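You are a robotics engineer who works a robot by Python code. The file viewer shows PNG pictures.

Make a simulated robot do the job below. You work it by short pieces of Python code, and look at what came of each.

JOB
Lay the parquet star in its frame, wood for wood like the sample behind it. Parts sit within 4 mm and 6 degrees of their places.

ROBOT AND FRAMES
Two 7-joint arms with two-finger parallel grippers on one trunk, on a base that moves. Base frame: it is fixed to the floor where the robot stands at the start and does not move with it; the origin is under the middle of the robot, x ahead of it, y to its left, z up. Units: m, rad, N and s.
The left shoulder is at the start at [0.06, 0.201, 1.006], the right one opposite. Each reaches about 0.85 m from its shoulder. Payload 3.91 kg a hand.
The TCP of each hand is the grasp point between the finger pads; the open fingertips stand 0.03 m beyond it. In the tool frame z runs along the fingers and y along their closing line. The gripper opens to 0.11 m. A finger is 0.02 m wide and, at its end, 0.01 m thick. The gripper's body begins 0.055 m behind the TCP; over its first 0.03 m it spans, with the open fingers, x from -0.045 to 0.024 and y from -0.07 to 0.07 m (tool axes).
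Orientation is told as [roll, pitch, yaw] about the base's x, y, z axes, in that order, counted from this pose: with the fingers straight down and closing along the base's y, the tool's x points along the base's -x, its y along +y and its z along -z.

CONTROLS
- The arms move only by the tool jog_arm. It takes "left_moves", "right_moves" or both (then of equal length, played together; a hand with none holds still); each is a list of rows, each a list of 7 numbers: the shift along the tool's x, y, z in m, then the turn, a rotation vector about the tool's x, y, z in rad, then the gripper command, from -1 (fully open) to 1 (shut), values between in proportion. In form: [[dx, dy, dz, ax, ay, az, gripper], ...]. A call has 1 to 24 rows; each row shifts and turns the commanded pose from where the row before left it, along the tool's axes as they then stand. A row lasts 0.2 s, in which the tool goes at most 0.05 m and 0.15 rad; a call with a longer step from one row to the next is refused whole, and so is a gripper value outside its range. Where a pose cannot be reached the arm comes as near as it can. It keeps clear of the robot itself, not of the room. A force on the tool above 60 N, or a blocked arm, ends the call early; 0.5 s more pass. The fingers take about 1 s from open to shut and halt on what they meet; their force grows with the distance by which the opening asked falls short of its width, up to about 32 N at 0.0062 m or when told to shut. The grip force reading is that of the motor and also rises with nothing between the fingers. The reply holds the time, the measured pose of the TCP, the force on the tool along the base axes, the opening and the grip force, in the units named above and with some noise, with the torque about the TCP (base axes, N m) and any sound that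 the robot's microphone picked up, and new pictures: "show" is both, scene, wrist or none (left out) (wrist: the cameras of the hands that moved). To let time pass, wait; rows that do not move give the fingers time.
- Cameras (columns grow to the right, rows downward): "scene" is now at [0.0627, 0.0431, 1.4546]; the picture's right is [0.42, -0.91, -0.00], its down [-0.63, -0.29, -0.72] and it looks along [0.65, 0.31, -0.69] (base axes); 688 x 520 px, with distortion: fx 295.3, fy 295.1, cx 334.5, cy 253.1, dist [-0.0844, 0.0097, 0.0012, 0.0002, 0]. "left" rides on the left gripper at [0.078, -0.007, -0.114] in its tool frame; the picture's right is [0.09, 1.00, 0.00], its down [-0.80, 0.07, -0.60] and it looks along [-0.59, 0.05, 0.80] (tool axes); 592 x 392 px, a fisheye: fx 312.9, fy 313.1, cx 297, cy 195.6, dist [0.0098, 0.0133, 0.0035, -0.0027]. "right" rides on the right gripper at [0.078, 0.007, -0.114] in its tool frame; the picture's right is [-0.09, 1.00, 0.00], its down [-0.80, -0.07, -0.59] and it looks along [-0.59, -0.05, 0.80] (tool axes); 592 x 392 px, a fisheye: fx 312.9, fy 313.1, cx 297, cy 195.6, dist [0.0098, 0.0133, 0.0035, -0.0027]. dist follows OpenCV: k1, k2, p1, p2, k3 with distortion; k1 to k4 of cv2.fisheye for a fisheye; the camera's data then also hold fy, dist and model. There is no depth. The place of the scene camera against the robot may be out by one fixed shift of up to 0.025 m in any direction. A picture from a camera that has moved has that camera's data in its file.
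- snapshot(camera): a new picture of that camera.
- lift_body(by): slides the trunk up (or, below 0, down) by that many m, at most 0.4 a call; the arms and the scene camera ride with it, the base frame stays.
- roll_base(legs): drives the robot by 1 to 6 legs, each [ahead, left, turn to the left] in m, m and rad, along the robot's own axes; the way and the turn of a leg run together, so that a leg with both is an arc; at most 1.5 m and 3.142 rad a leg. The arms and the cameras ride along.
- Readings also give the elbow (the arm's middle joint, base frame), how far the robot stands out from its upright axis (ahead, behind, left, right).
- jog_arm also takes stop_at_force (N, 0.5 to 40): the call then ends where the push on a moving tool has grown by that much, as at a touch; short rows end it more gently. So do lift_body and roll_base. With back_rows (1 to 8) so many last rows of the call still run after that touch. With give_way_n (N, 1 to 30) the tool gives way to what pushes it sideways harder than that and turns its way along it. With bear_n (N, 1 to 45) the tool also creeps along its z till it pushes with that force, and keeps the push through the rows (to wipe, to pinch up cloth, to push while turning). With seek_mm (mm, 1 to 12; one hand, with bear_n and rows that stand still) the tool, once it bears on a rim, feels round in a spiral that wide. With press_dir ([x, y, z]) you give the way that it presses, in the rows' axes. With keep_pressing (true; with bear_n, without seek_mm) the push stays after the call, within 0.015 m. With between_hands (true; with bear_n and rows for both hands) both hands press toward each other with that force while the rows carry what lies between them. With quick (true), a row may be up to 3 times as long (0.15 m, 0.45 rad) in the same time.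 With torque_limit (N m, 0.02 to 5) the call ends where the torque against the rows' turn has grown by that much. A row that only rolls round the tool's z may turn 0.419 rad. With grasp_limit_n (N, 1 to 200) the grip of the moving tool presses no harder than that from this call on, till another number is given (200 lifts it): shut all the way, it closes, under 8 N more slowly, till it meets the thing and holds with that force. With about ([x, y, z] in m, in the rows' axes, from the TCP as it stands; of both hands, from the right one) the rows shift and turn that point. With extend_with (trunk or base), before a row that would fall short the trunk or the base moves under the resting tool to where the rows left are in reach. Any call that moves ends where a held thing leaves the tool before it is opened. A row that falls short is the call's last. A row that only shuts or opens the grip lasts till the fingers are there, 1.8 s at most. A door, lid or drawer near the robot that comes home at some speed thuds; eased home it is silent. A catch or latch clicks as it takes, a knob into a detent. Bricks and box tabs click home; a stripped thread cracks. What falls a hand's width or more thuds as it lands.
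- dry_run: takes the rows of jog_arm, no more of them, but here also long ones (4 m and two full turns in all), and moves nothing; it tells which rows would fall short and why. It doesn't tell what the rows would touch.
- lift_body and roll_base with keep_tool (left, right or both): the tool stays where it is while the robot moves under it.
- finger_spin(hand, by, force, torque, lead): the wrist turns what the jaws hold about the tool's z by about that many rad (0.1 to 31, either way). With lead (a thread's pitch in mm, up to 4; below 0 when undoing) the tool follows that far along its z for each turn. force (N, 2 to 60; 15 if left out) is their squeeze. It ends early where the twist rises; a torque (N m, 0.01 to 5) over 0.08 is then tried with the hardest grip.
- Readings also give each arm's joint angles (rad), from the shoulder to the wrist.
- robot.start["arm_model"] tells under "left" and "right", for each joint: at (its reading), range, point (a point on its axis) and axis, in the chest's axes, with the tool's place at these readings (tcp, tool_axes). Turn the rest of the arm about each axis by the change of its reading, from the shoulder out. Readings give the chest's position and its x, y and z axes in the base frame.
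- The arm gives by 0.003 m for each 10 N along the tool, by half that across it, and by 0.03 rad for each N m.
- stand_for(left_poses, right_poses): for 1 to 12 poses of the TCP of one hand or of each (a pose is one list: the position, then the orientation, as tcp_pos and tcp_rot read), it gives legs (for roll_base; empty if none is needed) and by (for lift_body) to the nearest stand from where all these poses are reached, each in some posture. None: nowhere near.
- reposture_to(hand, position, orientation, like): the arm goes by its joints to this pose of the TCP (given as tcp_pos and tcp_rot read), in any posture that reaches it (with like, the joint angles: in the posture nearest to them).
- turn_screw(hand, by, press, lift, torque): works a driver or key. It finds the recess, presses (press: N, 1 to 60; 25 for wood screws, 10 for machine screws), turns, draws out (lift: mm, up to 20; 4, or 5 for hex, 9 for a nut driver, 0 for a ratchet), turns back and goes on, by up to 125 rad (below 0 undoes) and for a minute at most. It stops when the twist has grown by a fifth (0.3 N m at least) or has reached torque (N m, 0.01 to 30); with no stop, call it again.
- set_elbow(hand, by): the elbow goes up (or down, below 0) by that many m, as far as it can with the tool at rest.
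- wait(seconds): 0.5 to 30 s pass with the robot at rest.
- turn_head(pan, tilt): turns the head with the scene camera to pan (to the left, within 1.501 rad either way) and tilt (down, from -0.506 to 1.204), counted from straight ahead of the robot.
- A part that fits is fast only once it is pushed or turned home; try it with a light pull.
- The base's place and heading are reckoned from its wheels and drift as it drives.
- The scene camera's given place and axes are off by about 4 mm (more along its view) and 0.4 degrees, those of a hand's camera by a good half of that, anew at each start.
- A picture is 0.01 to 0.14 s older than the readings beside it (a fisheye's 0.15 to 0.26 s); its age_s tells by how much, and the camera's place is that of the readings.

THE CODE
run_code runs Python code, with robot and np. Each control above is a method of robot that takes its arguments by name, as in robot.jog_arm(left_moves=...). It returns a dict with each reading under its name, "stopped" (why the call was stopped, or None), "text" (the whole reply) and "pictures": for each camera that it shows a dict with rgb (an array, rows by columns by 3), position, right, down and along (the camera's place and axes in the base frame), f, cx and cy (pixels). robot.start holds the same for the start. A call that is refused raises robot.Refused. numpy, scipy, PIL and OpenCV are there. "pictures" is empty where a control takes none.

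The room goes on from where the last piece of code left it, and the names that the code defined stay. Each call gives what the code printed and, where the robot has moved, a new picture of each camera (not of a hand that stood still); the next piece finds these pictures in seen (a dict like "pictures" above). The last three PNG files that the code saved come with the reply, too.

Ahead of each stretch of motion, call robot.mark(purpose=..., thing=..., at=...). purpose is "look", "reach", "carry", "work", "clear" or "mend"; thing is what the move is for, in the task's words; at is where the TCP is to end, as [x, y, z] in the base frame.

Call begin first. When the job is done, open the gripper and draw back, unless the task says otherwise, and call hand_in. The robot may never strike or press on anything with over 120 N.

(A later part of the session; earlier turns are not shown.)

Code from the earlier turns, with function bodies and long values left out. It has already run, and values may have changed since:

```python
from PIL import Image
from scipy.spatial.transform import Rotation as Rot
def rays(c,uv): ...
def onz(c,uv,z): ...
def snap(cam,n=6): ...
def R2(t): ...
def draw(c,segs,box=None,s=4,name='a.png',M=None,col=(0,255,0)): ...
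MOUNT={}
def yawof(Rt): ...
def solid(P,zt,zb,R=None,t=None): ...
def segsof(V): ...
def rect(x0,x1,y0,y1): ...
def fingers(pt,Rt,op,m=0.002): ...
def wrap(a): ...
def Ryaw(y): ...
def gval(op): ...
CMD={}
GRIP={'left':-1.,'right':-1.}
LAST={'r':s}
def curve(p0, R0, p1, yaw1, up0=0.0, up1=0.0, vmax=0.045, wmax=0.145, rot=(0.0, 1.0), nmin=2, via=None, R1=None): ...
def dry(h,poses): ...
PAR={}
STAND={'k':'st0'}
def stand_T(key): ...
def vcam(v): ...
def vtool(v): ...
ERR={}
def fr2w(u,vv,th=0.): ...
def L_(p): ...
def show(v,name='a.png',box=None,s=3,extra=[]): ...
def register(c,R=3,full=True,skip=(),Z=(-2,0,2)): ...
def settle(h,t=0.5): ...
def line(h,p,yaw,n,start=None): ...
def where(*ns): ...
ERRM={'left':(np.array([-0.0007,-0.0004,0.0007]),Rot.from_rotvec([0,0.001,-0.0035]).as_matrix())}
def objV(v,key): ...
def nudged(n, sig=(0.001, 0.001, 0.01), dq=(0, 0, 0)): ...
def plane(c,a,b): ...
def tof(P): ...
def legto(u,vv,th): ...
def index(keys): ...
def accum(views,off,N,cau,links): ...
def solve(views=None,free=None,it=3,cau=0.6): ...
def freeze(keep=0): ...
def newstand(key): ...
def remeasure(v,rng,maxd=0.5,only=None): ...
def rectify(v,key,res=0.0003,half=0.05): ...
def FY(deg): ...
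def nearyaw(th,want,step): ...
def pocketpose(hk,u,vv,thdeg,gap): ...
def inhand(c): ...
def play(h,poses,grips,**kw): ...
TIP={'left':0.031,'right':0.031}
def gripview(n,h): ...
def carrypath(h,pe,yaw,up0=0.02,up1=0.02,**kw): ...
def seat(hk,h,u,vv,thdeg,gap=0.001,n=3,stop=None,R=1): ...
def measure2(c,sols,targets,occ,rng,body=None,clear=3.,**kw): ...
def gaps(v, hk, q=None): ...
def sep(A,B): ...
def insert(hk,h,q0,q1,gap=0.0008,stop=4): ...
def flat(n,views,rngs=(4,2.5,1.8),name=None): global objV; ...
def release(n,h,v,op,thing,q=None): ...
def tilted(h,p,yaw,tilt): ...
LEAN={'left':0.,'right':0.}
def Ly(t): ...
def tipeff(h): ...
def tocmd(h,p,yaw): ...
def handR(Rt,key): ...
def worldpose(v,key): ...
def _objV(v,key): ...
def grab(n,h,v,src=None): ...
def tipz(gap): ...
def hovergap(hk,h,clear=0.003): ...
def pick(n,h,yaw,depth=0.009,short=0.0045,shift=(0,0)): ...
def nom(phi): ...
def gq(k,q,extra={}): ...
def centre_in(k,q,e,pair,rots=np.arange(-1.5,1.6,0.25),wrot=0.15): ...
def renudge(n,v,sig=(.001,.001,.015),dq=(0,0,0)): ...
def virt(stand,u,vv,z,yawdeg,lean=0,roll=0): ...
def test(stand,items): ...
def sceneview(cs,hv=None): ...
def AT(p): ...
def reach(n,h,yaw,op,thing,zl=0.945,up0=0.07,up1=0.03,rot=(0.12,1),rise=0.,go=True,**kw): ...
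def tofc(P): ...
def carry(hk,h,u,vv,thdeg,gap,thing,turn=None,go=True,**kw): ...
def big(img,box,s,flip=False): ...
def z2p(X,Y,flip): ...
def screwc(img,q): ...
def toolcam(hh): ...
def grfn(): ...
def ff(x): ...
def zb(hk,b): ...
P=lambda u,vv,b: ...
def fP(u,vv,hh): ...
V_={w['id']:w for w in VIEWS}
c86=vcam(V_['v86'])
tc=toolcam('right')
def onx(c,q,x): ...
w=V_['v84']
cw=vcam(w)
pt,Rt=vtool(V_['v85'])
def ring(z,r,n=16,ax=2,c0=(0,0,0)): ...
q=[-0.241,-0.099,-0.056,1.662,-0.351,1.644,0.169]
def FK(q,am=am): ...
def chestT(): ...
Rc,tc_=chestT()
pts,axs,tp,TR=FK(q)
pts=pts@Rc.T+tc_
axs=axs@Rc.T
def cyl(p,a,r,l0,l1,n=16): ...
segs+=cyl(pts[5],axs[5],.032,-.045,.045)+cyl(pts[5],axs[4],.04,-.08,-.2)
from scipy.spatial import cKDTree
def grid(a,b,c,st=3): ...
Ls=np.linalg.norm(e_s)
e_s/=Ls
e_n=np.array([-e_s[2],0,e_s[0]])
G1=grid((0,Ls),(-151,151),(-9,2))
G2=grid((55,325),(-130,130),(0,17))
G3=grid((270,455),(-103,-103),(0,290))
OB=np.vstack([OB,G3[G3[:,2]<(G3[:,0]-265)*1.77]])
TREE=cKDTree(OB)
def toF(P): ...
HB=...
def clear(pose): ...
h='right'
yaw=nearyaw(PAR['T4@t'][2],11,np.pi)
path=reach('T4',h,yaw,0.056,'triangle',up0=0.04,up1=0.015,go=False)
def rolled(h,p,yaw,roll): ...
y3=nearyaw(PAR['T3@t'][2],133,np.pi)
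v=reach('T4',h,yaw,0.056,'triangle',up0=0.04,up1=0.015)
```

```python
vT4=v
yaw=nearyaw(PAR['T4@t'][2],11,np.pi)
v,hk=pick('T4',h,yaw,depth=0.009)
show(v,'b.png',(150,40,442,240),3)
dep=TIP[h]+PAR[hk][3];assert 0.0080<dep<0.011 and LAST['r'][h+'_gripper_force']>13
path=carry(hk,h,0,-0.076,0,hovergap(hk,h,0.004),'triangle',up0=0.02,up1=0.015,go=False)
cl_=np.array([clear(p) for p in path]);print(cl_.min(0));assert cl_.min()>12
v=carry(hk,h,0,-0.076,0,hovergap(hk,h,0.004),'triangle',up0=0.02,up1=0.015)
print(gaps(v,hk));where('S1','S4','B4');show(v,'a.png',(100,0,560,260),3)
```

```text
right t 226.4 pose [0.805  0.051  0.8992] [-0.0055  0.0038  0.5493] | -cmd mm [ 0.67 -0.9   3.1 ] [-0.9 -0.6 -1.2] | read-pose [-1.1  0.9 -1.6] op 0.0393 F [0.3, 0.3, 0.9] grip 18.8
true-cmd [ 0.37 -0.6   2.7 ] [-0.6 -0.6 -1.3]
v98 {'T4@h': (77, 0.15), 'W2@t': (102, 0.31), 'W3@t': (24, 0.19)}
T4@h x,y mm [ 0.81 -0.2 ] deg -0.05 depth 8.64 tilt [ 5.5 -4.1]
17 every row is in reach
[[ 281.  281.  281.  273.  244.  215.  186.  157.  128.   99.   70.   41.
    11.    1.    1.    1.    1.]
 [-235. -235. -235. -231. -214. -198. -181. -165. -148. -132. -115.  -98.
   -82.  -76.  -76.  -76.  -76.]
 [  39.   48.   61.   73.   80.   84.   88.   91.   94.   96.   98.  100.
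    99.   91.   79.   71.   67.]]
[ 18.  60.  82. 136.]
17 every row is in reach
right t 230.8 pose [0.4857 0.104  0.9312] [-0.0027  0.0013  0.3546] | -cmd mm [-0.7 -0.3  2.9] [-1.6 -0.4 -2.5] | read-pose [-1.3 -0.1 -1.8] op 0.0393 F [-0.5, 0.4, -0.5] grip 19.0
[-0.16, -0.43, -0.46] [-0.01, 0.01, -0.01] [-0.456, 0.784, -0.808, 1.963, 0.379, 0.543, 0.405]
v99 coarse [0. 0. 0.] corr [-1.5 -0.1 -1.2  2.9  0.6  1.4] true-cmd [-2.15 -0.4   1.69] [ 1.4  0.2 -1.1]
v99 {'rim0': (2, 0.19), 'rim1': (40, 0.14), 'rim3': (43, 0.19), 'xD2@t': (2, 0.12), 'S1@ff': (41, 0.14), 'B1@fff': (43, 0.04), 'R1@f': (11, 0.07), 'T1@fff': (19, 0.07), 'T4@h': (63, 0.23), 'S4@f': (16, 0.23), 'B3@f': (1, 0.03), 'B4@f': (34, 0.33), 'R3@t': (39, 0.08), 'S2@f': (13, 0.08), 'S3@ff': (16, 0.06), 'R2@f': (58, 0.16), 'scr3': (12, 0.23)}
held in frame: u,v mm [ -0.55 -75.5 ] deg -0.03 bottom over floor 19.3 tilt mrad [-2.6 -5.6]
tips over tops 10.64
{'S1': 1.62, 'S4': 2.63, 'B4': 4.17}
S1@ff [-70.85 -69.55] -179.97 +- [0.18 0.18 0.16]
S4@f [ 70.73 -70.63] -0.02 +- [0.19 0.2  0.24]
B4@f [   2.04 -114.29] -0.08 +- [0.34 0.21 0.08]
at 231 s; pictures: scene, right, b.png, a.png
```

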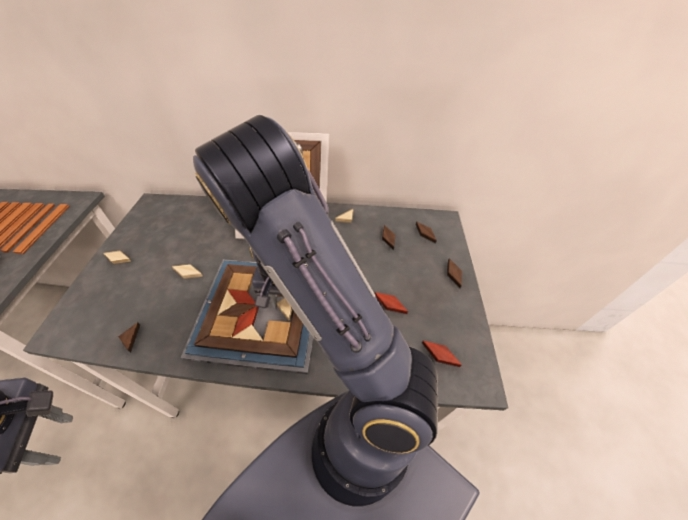

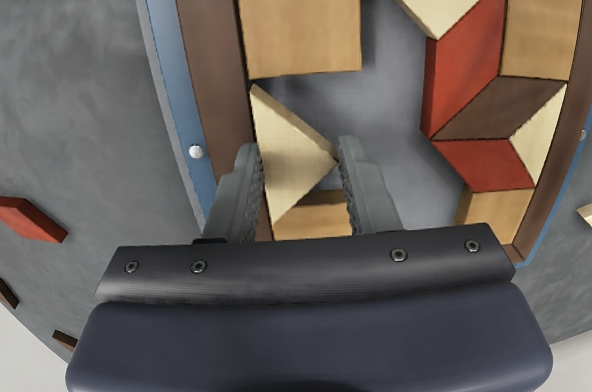

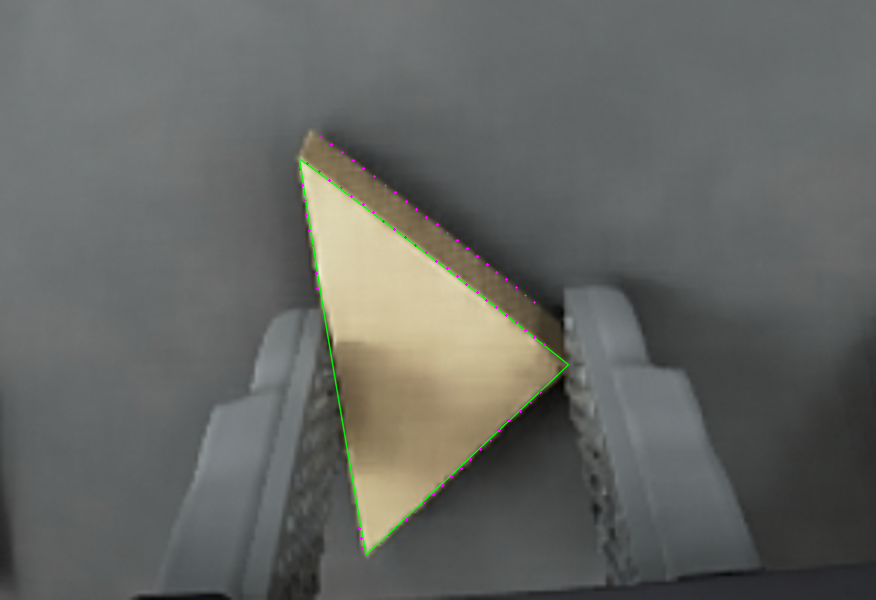

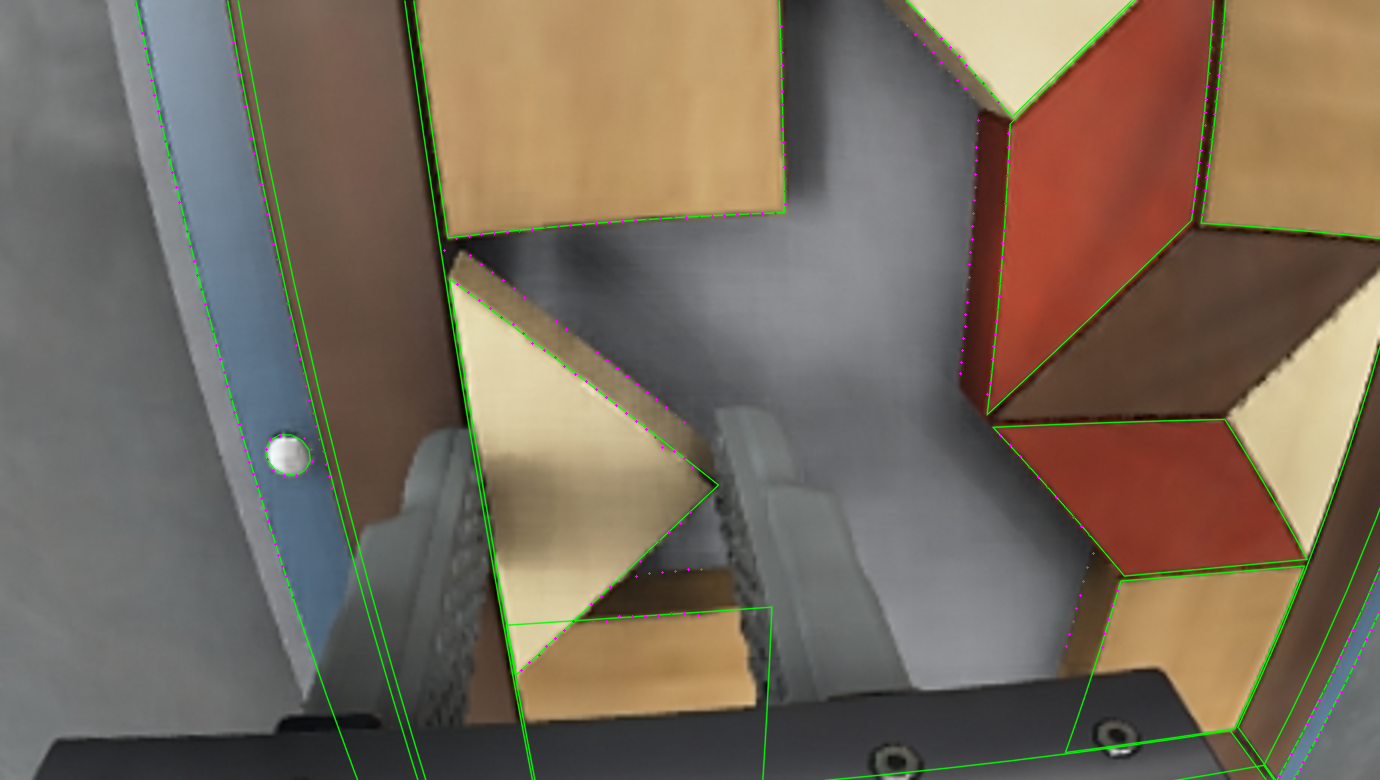

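```python
print(gaps(v,hk,(0,-.0793,0)))
v=insert(hk,h,(0,-.0763,0),(0,-.0793,0),gap=0.001)
show(v,'a.png',(100,0,560,260),3)
```

```text
{'S1': 2.37, 'S4': 2.07, 'B4': 0.36}
right t 233.6 pose [0.4875 0.1011 0.9206] [ 0.0031 -0.001   0.3562] | -cmd mm [-0.72  0.2   1.89] [ 4.2  0.6 -1.4] | read-pose [-0.9 -0.  -0.3] op 0.0393 F [-0.9, 2.8, 0.2] grip 18.8
F u,v,z [0.67 2.46] 0.53 [0.05, 0.01, 0.04]
v100 coarse [ 0. -1.  0.] corr [-0.7 -0.8 -0.5  0.7  0.7  0.8] true-cmd [-1.44 -0.57  1.34] [ 4.8  1.3 -0.5]
v100 {'rim0': (3, 0.06), 'rim1': (34, 0.08), 'rim3': (42, 0.13), 'S1@ff': (62, 0.11), 'B1@fff': (35, 0.06), 'R1@f': (10, 0.17), 'T1@fff': (19, 0.03), 'T4@h': (74, 0.2), 'S4@f': (22, 0.15), 'B3@f': (2, 0.09), 'B4@f': (37, 0.26), 'R3@t': (37, 0.09), 'S2@f': (11, 0.08), 'S3@ff': (17, 0.07), 'R2@f': (61, 0.19), 'scr3': (12, 0.12)}
held in frame: u,v mm [  0.57 -79.72] deg 0.02 bottom over floor 9.36 tilt mrad [-3.9 -9.6]
tips over tops 0.62 {'S1': 3.08, 'S4': 1.49, 'B4': 0.06}
at 234 s; pictures: scene, right, a.png
```

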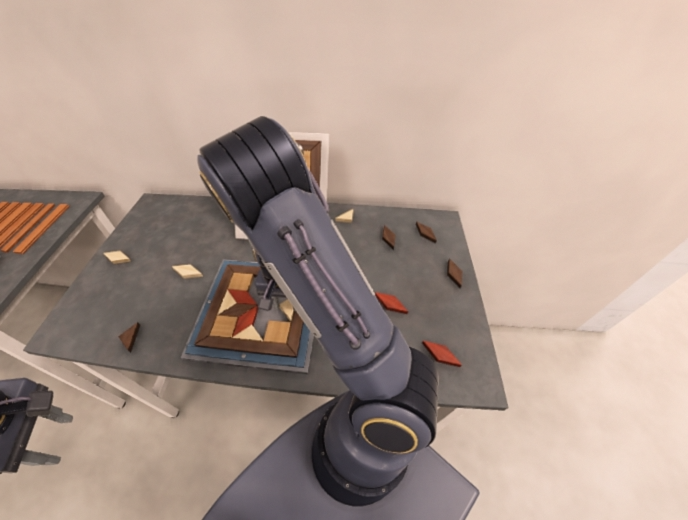

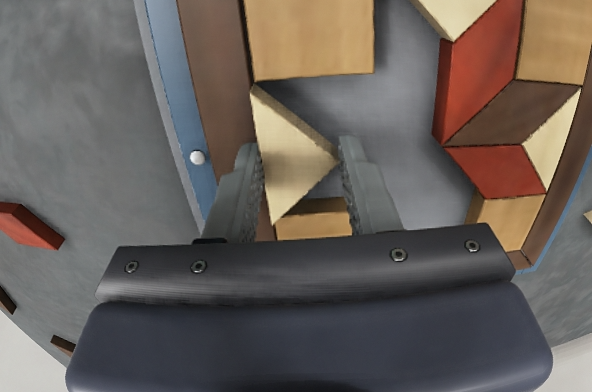

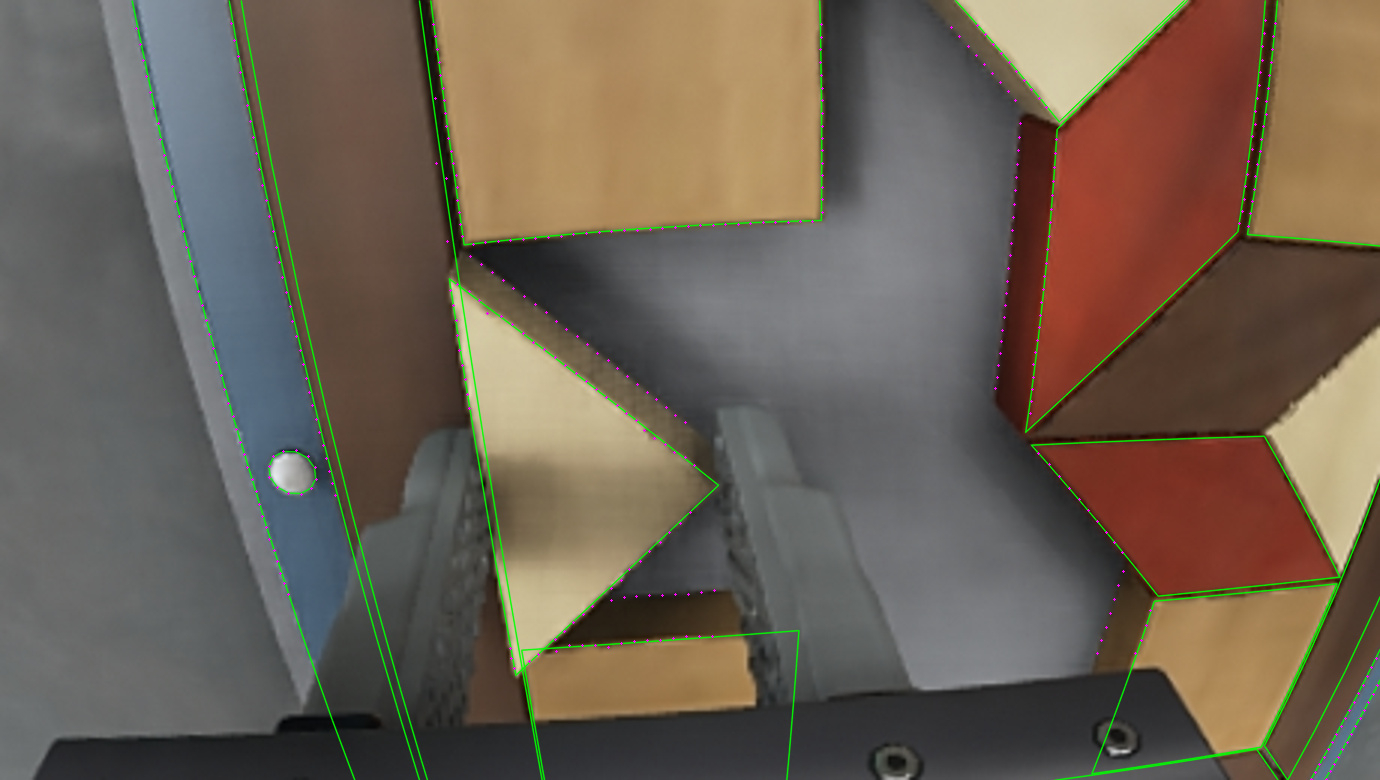

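```python
q=(0.0001,-0.0790,0)
r=play(h,line(h,*pocketpose(hk,*q,0.0008),1),GRIP[h])
nudged('B4',(.0008,.0004,.003),(0,-.0002,0))
v=release('T4',h,v,0.05,'triangle',q=q)
flat('T4',[v]);where('B4');show(v,'a.png',(100,0,560,260),3)
# the wall and the table's far edge, from the hover picture
c=vcam(vT4);print(tof(onz(c,[(0,247),(50,258),(100,266)],PAR['z'][0])))
Image.fromarray(big(vT4['rgb'],(0,200,130,330),8)).save('b.png')
```

```text
right t 235.4 pose [0.4884 0.0994 0.9201] [-0.0047  0.      0.3565] | -cmd mm [ 0.88 -2.14  1.28] [ 0.  -0.1 -0.7] | read-pose [-3.1  0.9 -0. ] op 0.0502 F [-0.5, -0.5, -1.1] grip 0.1
v101 {'rim0': (3, 0.03), 'rim1': (33, 0.04), 'rim3': (38, 0.1), 'S1@ff': (60, 0.12), 'B1@fff': (34, 0.07), 'R1@f': (10, 0.22), 'T1@fff': (20, 0.05), 'T4@f': (90, 0.2), 'S4@f': (30, 0.17), 'B3@f': (2, 0.07), 'B4@ff': (75, 0.39), 'R3@t': (38, 0.09), 'S2@f': (9, 0.08), 'S3@ff': (17, 0.08), 'R2@f': (61, 0.16), 'scr3': (12, 0.15)}
T4@f [ -0.   -75.63] -0.62 +- [0.21 0.19 0.22]
T4 shift [ 0.2 -0.   2.1 -0.5 13.9 -2.6] +- [ 0.4  0.2  6.4  0.8 26.7 21.3] corner heights [-0.8 -0.6 -0.2]
B4@ff [   1.94 -114.75] -0.07 +- [0.81 0.39 0.13]
[[ 482. -622.   -0.]
 [ 481. -521.   -0.]
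 [ 477. -441.   -0.]]
at 235 s; pictures: scene, right, a.png, b.png
```

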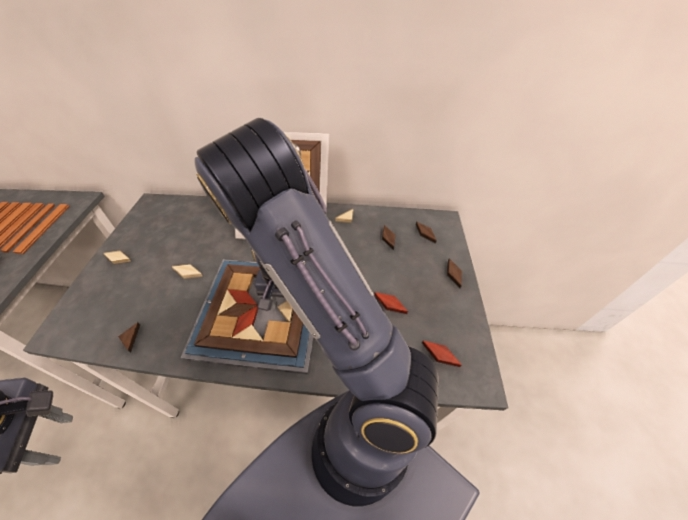

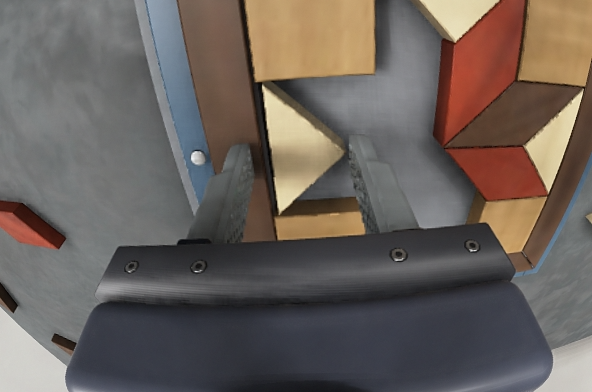

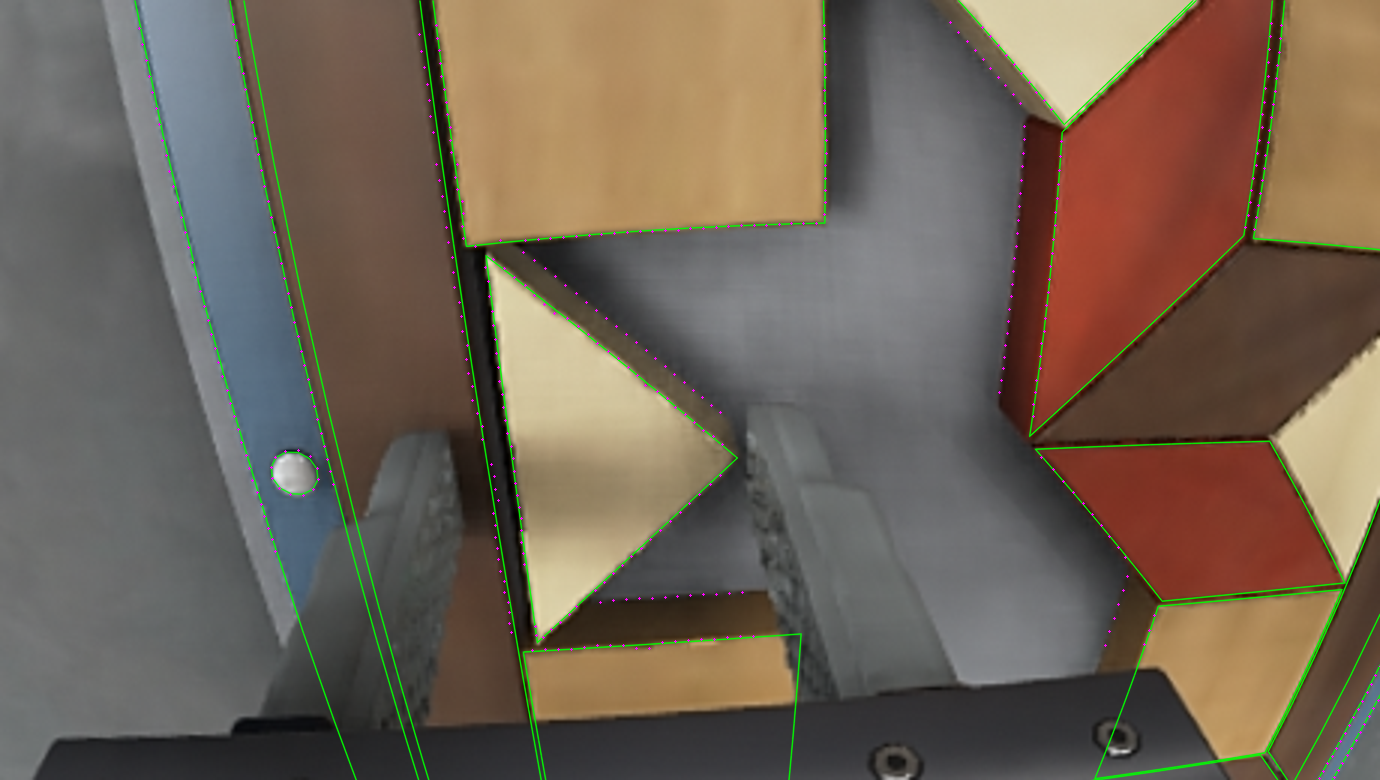

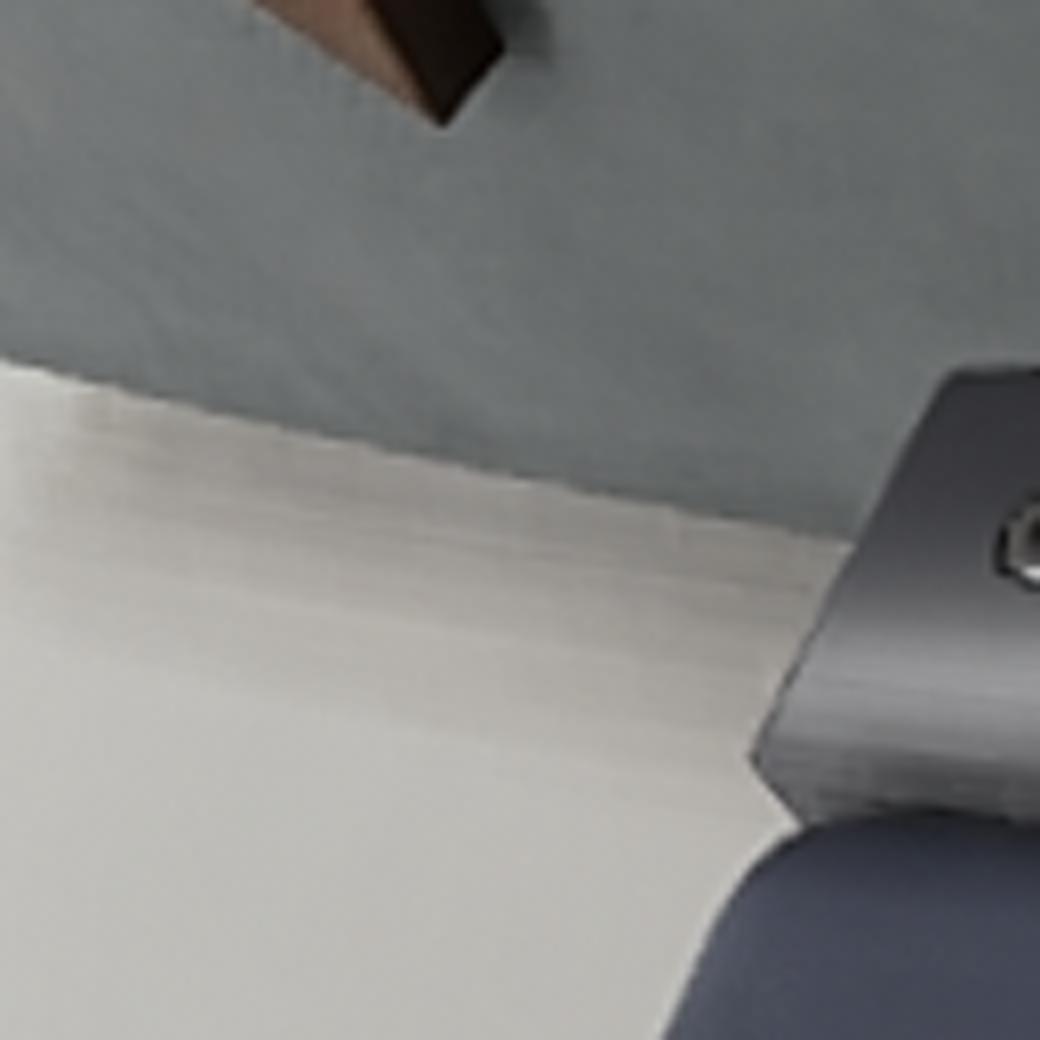

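```python
def cmdR(h,p,R):
    Rs,ts=stand_T(STAND['k']);p=Rs.T@(np.array(p,float)-ts);R=Rs.T@R;dp,dR=ERR[h];return p-dp,dR.T@R
def Rx(a): return Rot.from_rotvec([a,0,0]).as_matrix()
def bypoint(h,ptool,pw,R): return cmdR(h,np.array(pw)-R@ptool,R)
def seg(a,b,n):
    rv=Rot.from_matrix(a[1].T@b[1]).as_rotvec();return [(a[0]+(b[0]-a[0])*t,a[1]@Rot.from_rotvec(rv*t).as_matrix()) for t in np.arange(1,n+1)/n]
ZT=PAR['z'][2]+PAR['z'][1]
def fW(u,vv,dz): return np.r_[fr2w(u,vv)[:2],ZT+dz]
R=Ryaw(FY(0))@Rx(np.radians(8));tipin=np.array([0,0.025,0.0305])
pt,Rt=vtool(v);print('inner tip now',toF(pt+Rt@tipin),'apex',toF(objV(v,'T4@f')[2]))
A=bypoint(h,tipin,fW(0,-0.0525,-0.0050),R);B=bypoint(h,tipin,fW(0,-0.0594,-0.0050),R)
robot.mark(purpose='mend',thing='triangle',at=L_(B[0]))
p0=CMD[h];path=seg(p0,A,2);path[0]=(path[0][0]+[0,0,0.0007],path[0][1])
path+=seg(A,B,2);print(dry(h,path)['text'])
r=play(h,path,GRIP[h],stop_at_force=2.5)
c=settle(h);f=LAST['r'][h+'_mean force'];print('F u,v,z',np.round(R2(-PAR['frame'][2]+PAR['st2'][5])@f[:2],2),f[2])
nudged('T4',(.001,.0015,.02),(0,-.0038,0))
v=register(c,R=1,Z=(-1,0,1));where('T4','B4');pt,Rt=vtool(v);print('inner tip now',toF(pt+Rt@tipin));show(v,'a.png',(100,0,560,260),3)
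```

```text
inner tip now [[ -0.53898498 -54.84596164  27.86765598]] apex [[  0.214924   -55.61375535  27.38249948]]
every row is in reach
right t 237.1 pose [0.4865 0.0998 0.9183] [-0.1383 -0.002   0.3572] | -cmd mm [-1.55 -1.65  1.88] [ 1.8 -1.5  2.2] | read-pose [-1.9  0.8 -2.4] op 0.0505 F [0.8, -1.0, -0.1] grip 0.0
F u,v,z [-0.21  0.1 ] 0.36
v102 coarse [ 1. -1.  1.] corr [-0.6  0.1 -1.2  0.2  1.4  0.6] true-cmd [-2.19 -1.59  0.66] [ 2.  -0.1  2.8]
v102 {'rim0': (4, 0.06), 'rim1': (20, 0.07), 'rim3': (33, 0.08), 'S1@ff': (64, 0.12), 'B1@fff': (21, 0.05), 'R1@f': (13, 0.17), 'T1@fff': (22, 0.04), 'T4@ff': (62, 0.14), 'S4@f': (28, 0.17), 'B3@f': (2, 0.11), 'B4@ff': (43, 0.64), 'R3@t': (48, 0.09), 'S2@f': (3, 0.28), 'S3@ff': (21, 0.06), 'R2@f': (68, 0.15), 'scr3': (12, 0.23)}
T4@ff [ -0.  -79.5] -0.12 +- [0.22 0.21 0.3 ]
B4@ff [   1.92 -114.75] 0.06 +- [0.81 0.39 0.12]
inner tip now [[ -1.25712112 -59.21417848  22.60801235]]
at 237 s; pictures: scene, right, a.png
```

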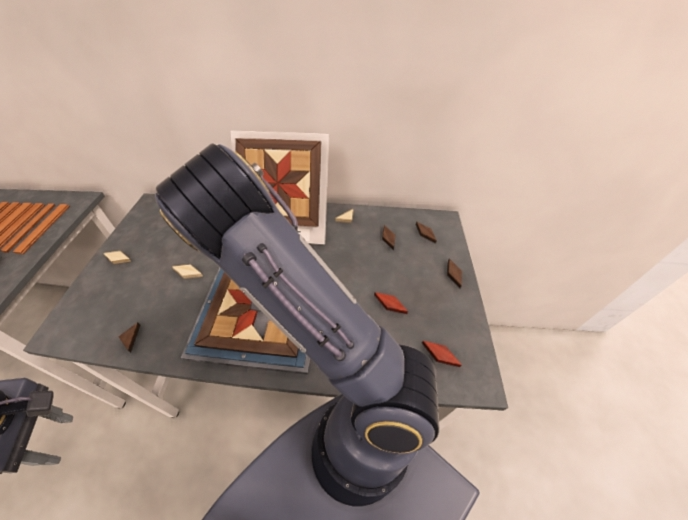

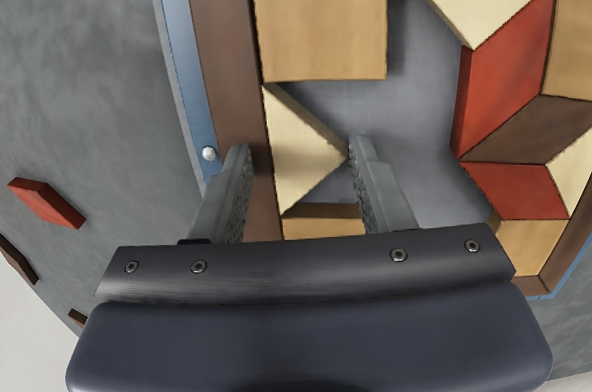

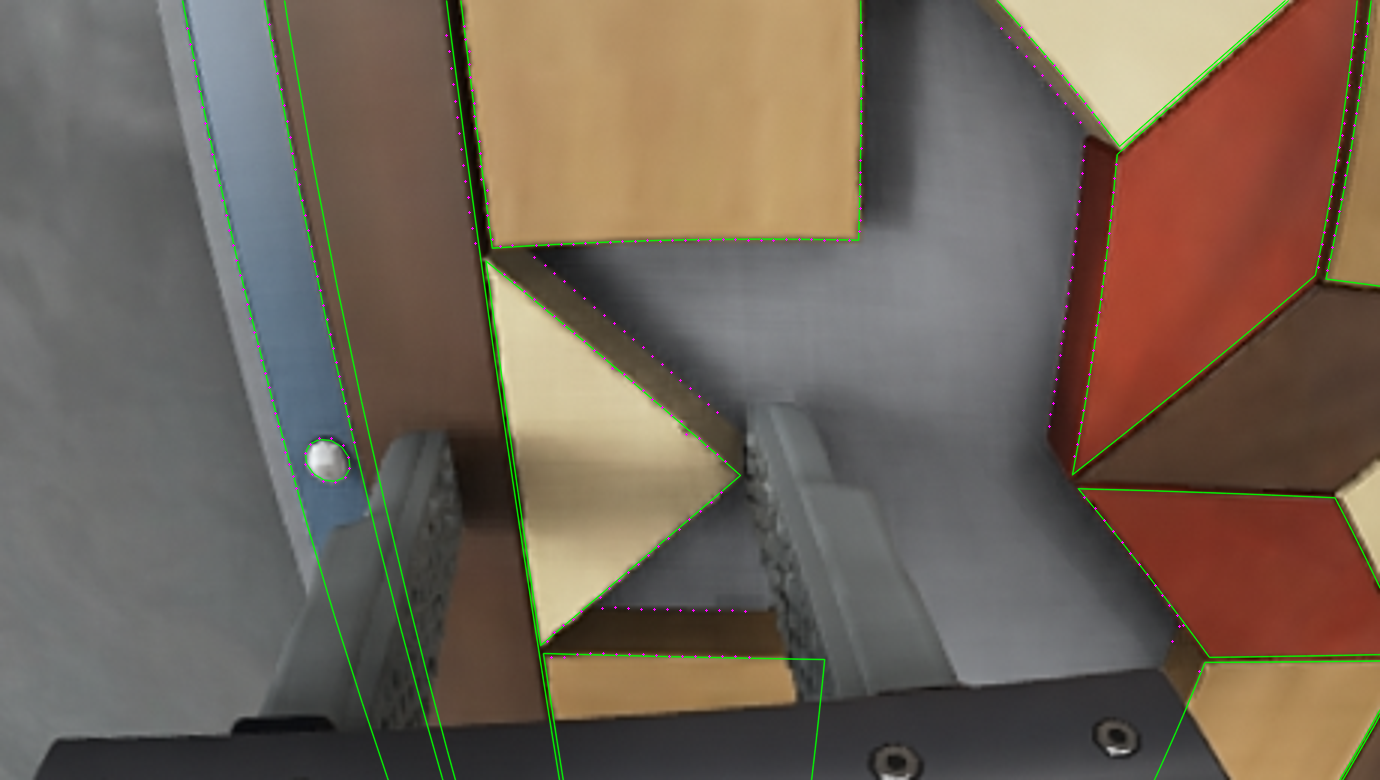

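```python
w=sceneview(snap('scene',6));w['on']=False;cw=vcam(w)
Image.fromarray(big(w['rgb'],(440,180,688,420),4)).save('b.png')
c86=vcam(V_['v86']);Image.fromarray(big(V_['v86']['rgb'],(0,100,200,220),6)).save('c.png')
w84=vcam(V_['v84']);pt,Rt=vtool(V_['v85'])
def boxsegs(V): 
    return [(V[i],V[(i+1)%4]) for i in range(4)]+[(V[4+i],V[4+(i+1)%4]) for i in range(4)]+[(V[i],V[i+4]) for i in range(4)]
Rm=Rt@MOUNT['right'][1].T;pm=pt+Rt@MOUNT['right'][0]
segs=boxsegs(solid(rect(-.012,.012,-.012,.012),-.022,0.0,Rm,pm))+boxsegs(solid(rect(-.032,.024,-.054,.054),-.102,-.056,Rt,pt))
draw(w84,segs,(235,110,355,215),10,'a.png',[]);
```

```text
at 237 s; pictures: b.png, c.png, a.png
```

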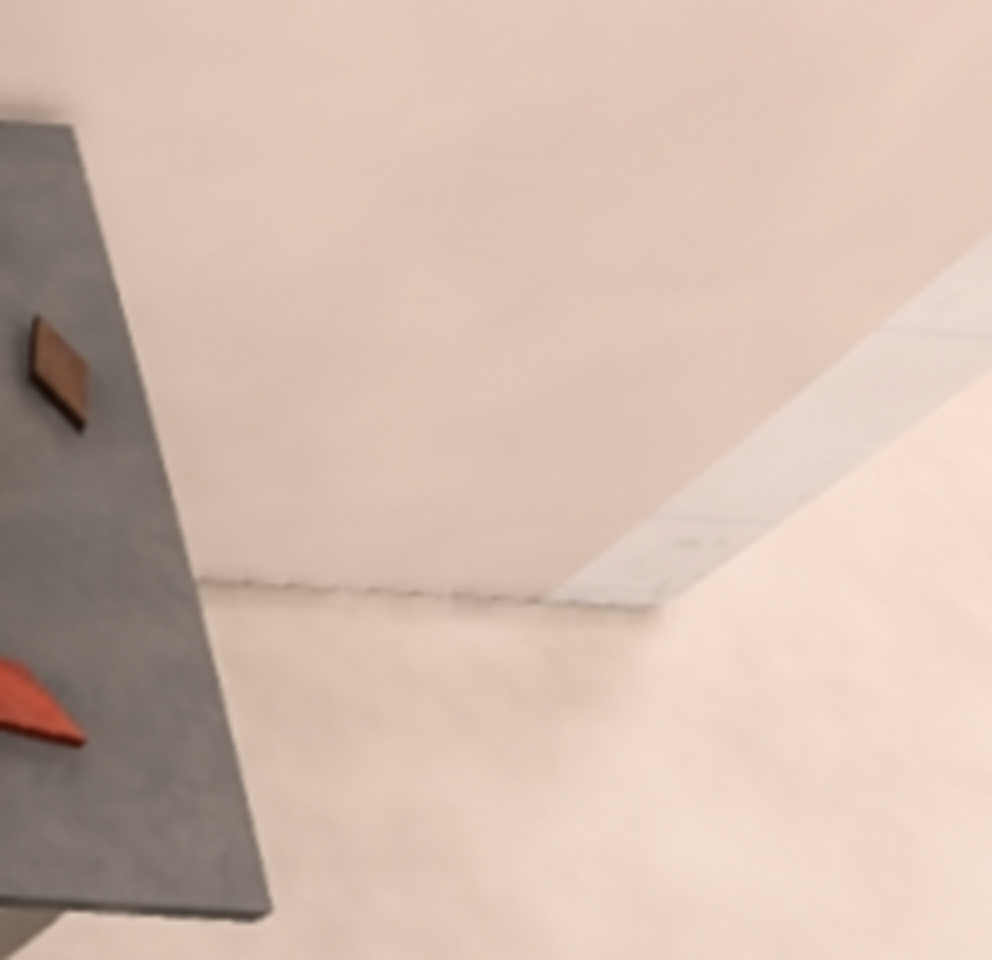

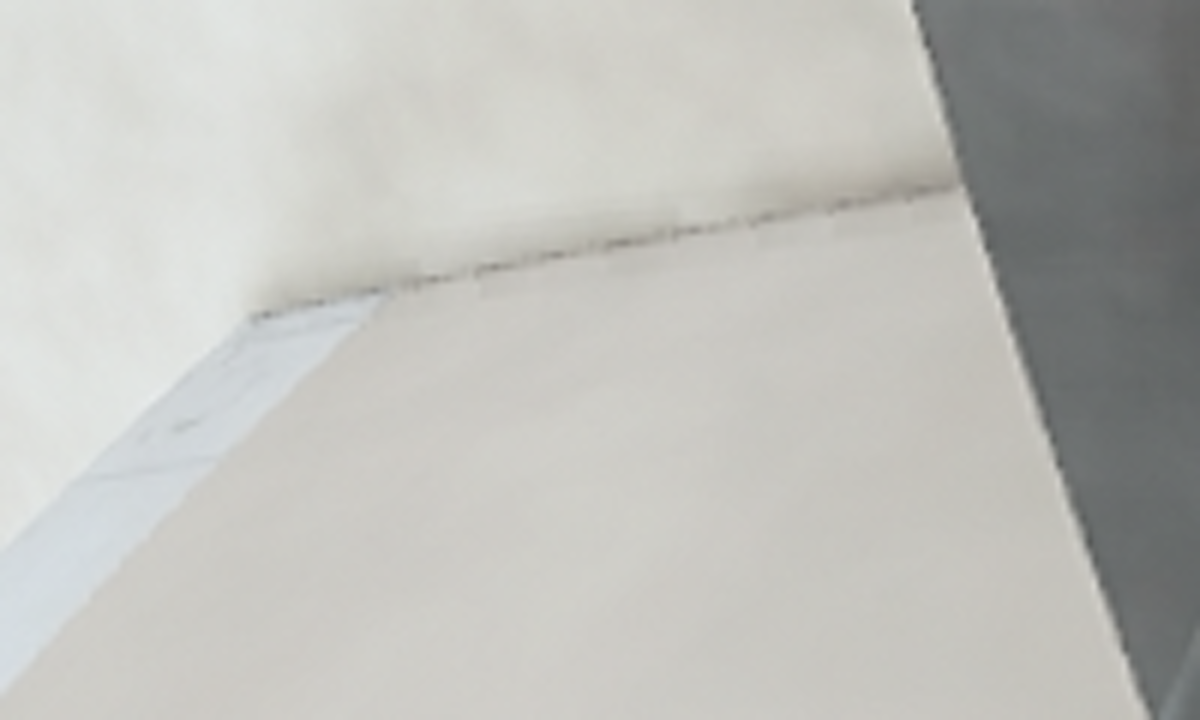

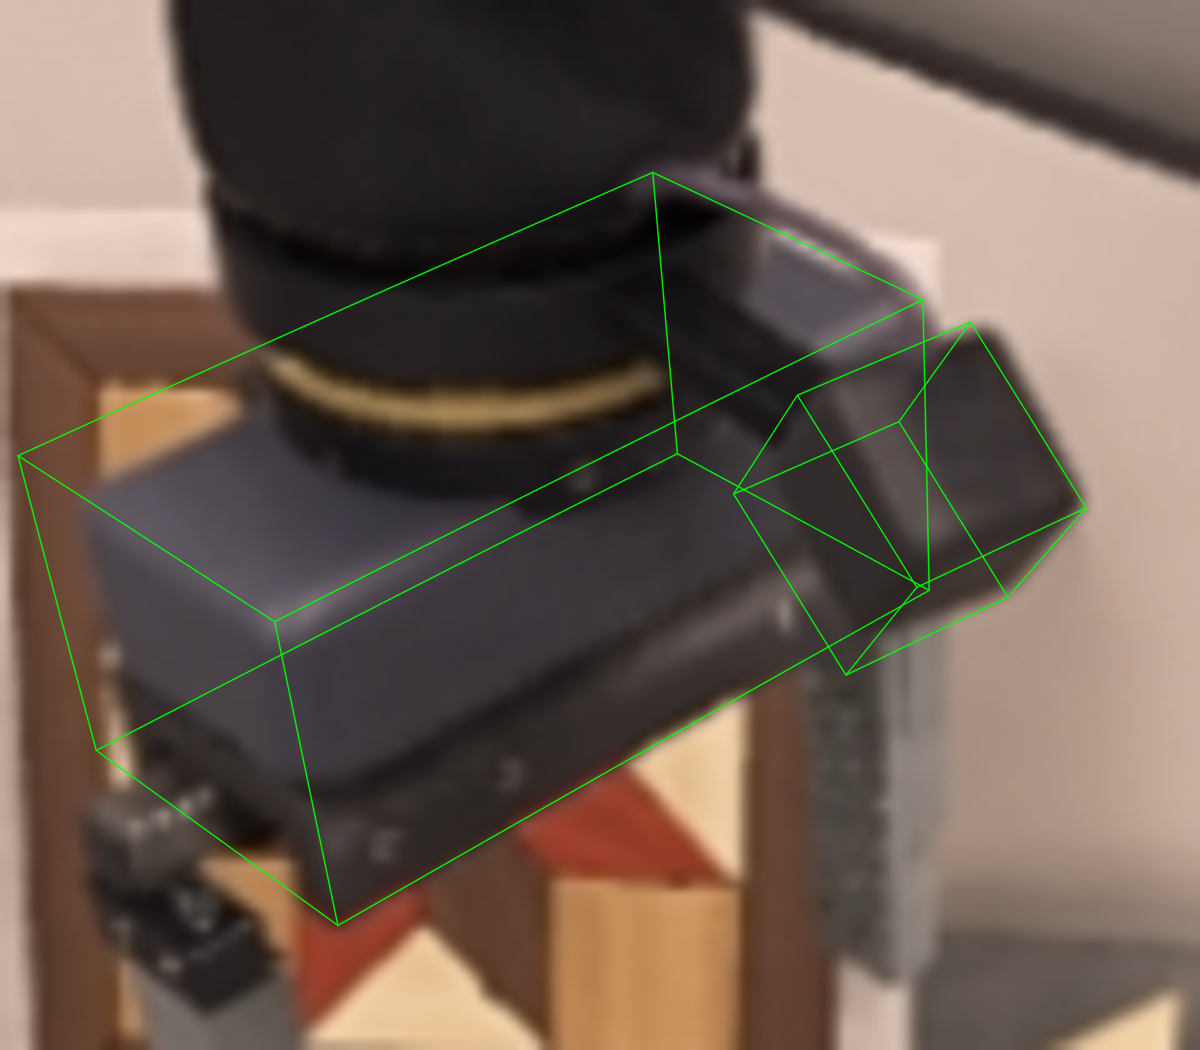

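```python
print('wall/floor scene',tof(onz(cw,[(440+200/4,180+581/4),(440+660/4,180+605/4)],0)));print('table far edge',tof(onz(cw,[(440+5/4,180+121/4),(440+72/4,180+127/4),(150,194.5)],PAR['z'][0])))
print('wall/floor hand',tof(onz(c86,[(250/6,100+318/6),(960/6,100+186/6)],0)))
Gc=grid((-13,13),(-13,13),(-23,1),5)/1e3@MOUNT['right'][1]+MOUNT['right'][0]
HB=np.vstack([grid((-45,25),(-56,56),(-103,-55),6)/1e3,Gc,grid((24,80),(-12,19),(-140,-110),6)/1e3,grid((-11,11),(-48,48),(-55,30),6)/1e3])
y3=nearyaw(PAR['T3@t'][2],133,np.pi);p3=PAR['T3@t']
def pose3(ro,le,s,dz,yaw=y3):
    R=Ryaw(yaw)@Ly(np.radians(le))@Rx(np.radians(ro));e=R2(yaw)@[0,1]
    return bypoint(h,np.array([0,0,0.0305]),np.r_[p3[:2]+s*e,PAR['z'][0]+dz],R)
ERR[h]=ERRM[h]
for ro,le in ((6,0),(8,0),(6,4),(8,4),(10,0)):
    for s,dz in ((0,0.03),(0,0.007)):
        ps=pose3(ro,-le,s,dz);p0,R0=CMD[h]
        pa=curve(p0,R0,ps[0],yawof(R0)[2]+wrap(yawof(ps[1])[2]-yawof(R0)[2]),0.05,0.03,R1=yawof(ps[1])[:2])
        Rs,ts=stand_T('st2');Rc,tc_=chestT();wr=Rs@(ps[0]+ps[1]@[0,0,-.205])+ts
        print(ro,le,dz,clear(ps),round(np.linalg.norm(wr-(Rc@[.0592,-.2015,0]+tc_))*1e3),dry(h,pa)['text'][:120])
```

```text
wall/floor scene [[  495. -1093.  -861.]
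 [  501. -1828.  -861.]]
table far edge [[ 475. -562.   -0.]
 [ 474. -625.   -0.]
 [ 471.  588.   -0.]]
wall/floor hand [[  503. -1817.  -861.]
 [  502. -1086.  -861.]]
6 0 0.03 [21. 39. 39. 19.] 651 every row is in reach
6 0 0.007 [29. 40. 36. 19.] 652 every row is in reach
8 0 0.03 [20. 42. 46. 23.] 645 every row is in reach
8 0 0.007 [29. 44. 43. 23.] 646 every row is in reach
6 4 0.03 [13. 31. 32. 27.] 642 every row is in reach
6 4 0.007 [22. 31. 27. 27.] 643 every row is in reach
8 4 0.03 [13. 34. 39. 31.] 635 every row is in reach
8 4 0.007 [21. 35. 34. 31.] 636 every row is in reach
10 0 0.03 [19. 45. 53. 27.] 638 every row is in reach
10 0 0.007 [28. 47. 49. 27.] 639 every row is in reach
at 237 s; pictures: scene
```

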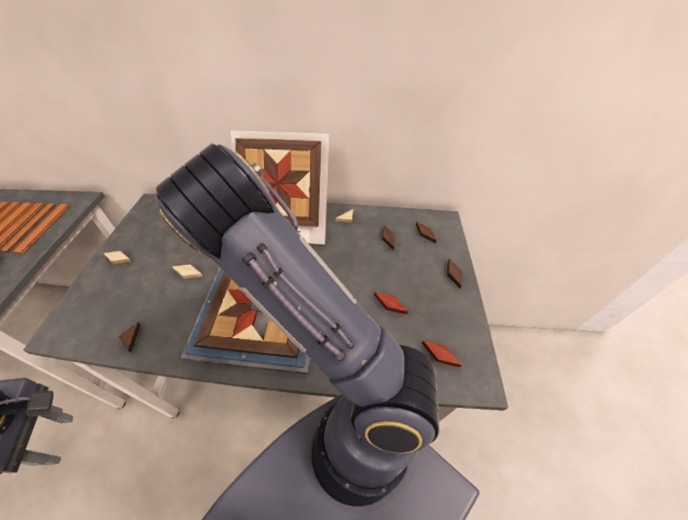

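```python
freeze(2)
ERR[h]=ERRM[h];ps=pose3(7,-2,0,0.034);p0,R0=CMD[h]
Rs,ts=stand_T('st2');ev=Rs.T@np.r_[R2(PAR['frame'][2])@[0,1],0]
pre=[(p0+[0,0,0.010]+0.003*ev,R0)]
via=[Rs.T@(fP(290,-275,105)-ts)]*2
path=pre+curve(*pre[0],ps[0],yawof(R0)[2]+wrap(yawof(ps[1])[2]-yawof(R0)[2]),0.04,0.012,rot=(0.03,0.85),via=via,R1=yawof(ps[1])[:2])
print(len(path),dry(h,path)['text']);print(tofc([q[0] for q in path]).T);C=np.array([clear(p) for p in path]);print(C.T)
```

```text
20 every row is in reach
[[   1.    5.   22.   41.   60.   79.   99.  119.  138.  159.  179.  199.
   220.  242.  263.  285.  308.  332.  374.  388.]
 [ -76.  -79.  -90. -103. -115. -128. -140. -152. -164. -175. -186. -197.
  -206. -215. -223. -229. -233. -234. -226. -219.]
 [  65.   82.   92.   96.   98.  100.  101.  101.  101.  101.  101.  100.
    99.   98.   96.   94.   91.   87.   76.   62.]]
[[233. 236. 221. 201. 182. 160. 138. 119. 101.  86.  72.  59.  50.  46.
   45.  35.  25.  16.   9.  15.]
 [256. 260. 251. 238. 224. 209. 194. 178. 163. 149. 135. 123. 111. 101.
   90.  79.  69.  60.  43.  36.]
 [292. 298. 291. 280. 267. 254. 240. 225. 210. 196. 182. 168. 155. 142.
  130. 119. 104.  89.  55.  40.]
 [423. 419. 397. 373. 350. 328. 307. 287. 269. 251. 235. 219. 200. 178.
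  155. 133. 111.  81.  39.  25.]]
at 237 s; pictures: scene
```

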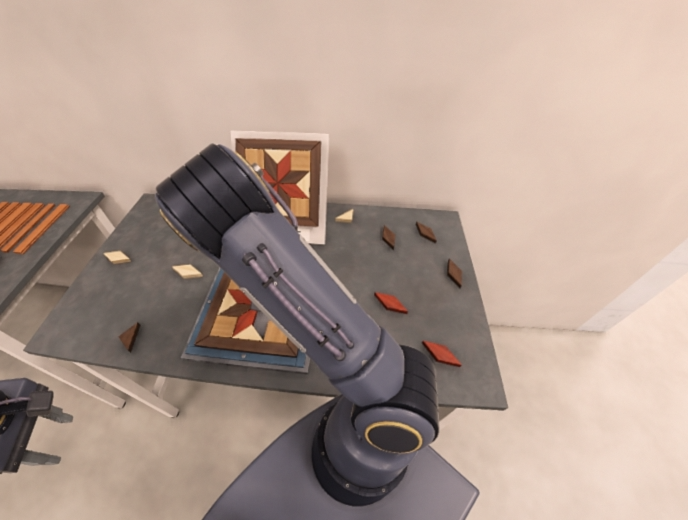

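```python
ps=pose3(8,0,0,0.032)
via=[Rs.T@(fP(230,-290,100)-ts),Rs.T@(fP(350,-330,75)-ts),Rs.T@(fP(350,-330,75)-ts)]
path=pre+curve(*pre[0],ps[0],yawof(R0)[2]+wrap(yawof(ps[1])[2]-yawof(R0)[2]),0.04,0.003,rot=(0.03,0.85),via=via,vmax=0.04,R1=yawof(ps[1])[:2])
print(len(path),dry(h,path)['text']);print(tofc([q[0] for q in path]).T);C=np.array([clear(p) for p in path]);print(C.T)
```

```text
21 every row is in reach
[[   1.    4.   21.   39.   58.   77.   97.  116.  136.  156.  176.  196.
   217.  239.  260.  283.  306.  331.  359.  381.  388.]
 [ -76.  -79.  -93. -109. -125. -140. -155. -170. -184. -199. -212. -226.
  -238. -250. -261. -270. -276. -278. -267. -237. -220.]
 [  65.   82.   92.   95.   96.   97.   96.   96.   95.   94.   93.   91.
    89.   87.   85.   82.   79.   75.   70.   64.   60.]]
[[233. 235. 222. 203. 184. 163. 144. 127. 112.  99.  89.  83.  80.  73.
   67.  65.  63.  62.  52.  27.  19.]
 [256. 260. 251. 239. 225. 210. 195. 180. 167. 155. 145. 136. 129. 121.
  115. 111. 107. 102.  88.  58.  42.]
 [292. 298. 292. 281. 268. 255. 241. 227. 213. 201. 189. 179. 169. 161.
  153. 144. 135. 124. 102.  65.  47.]
 [423. 420. 399. 376. 353. 331. 310. 290. 271. 254. 237. 221. 203. 181.
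  159. 135. 112.  88.  53.  30.  23.]]
at 237 s; pictures: scene
```

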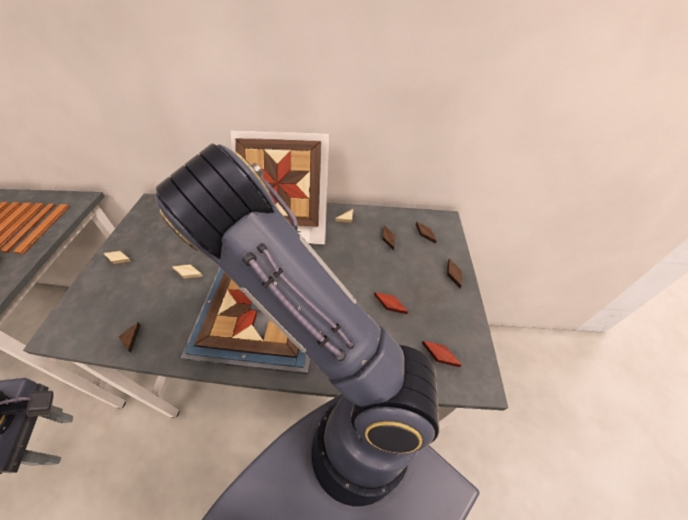

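```python
a,b,c_=path[-3:];path2=path[:-2]+[seg(a,b,5)[2]]+[b]+[seg(b,c_,3)[1]]+[c_]
robot.mark(purpose='reach',thing='triangle',at=AT([*p3[:2],0.9]))
r=play(h,path2,[GRIP[h]]*2+[gval(0.054)]*(len(path2)-2));c=settle(h);print(r[h+'_joint angles'],LAST['r'][h+'_mean force'])
v=register(c);where('T3');show(v,'a.png',(100,0,560,260),3)
```

```text
right t 243.2 pose [0.8981 0.105  0.9229] [-1.3770e-01 -1.9000e-03  2.6767e+00] | -cmd mm [-1.47  1.33  1.57] [0.8 1.7 1.1] | read-pose [ 0.3 -1.7 -0.7] op 0.0546 F [-0.6, -0.3, -0.2] grip 0.0
[0.731, 1.192, -0.075, 0.333, -0.105, 1.262, -2.189] [-0.15, 0.02, 0.3]
v104 coarse [-1.  1.  0.] corr [-0.3 -0.7 -0.2  0.4 -1.7  2.6] true-cmd [-1.81  0.66  1.35] [1.1 0.  3.7]
v104 {'T3@t': (93, 0.11), 'W2@t': (64, 0.73)}
T3@t [ 389.74 -217.6 ] 133.03 +- [0.3 0.3 0.2]
at 243 s; pictures: scene, right, a.png
```

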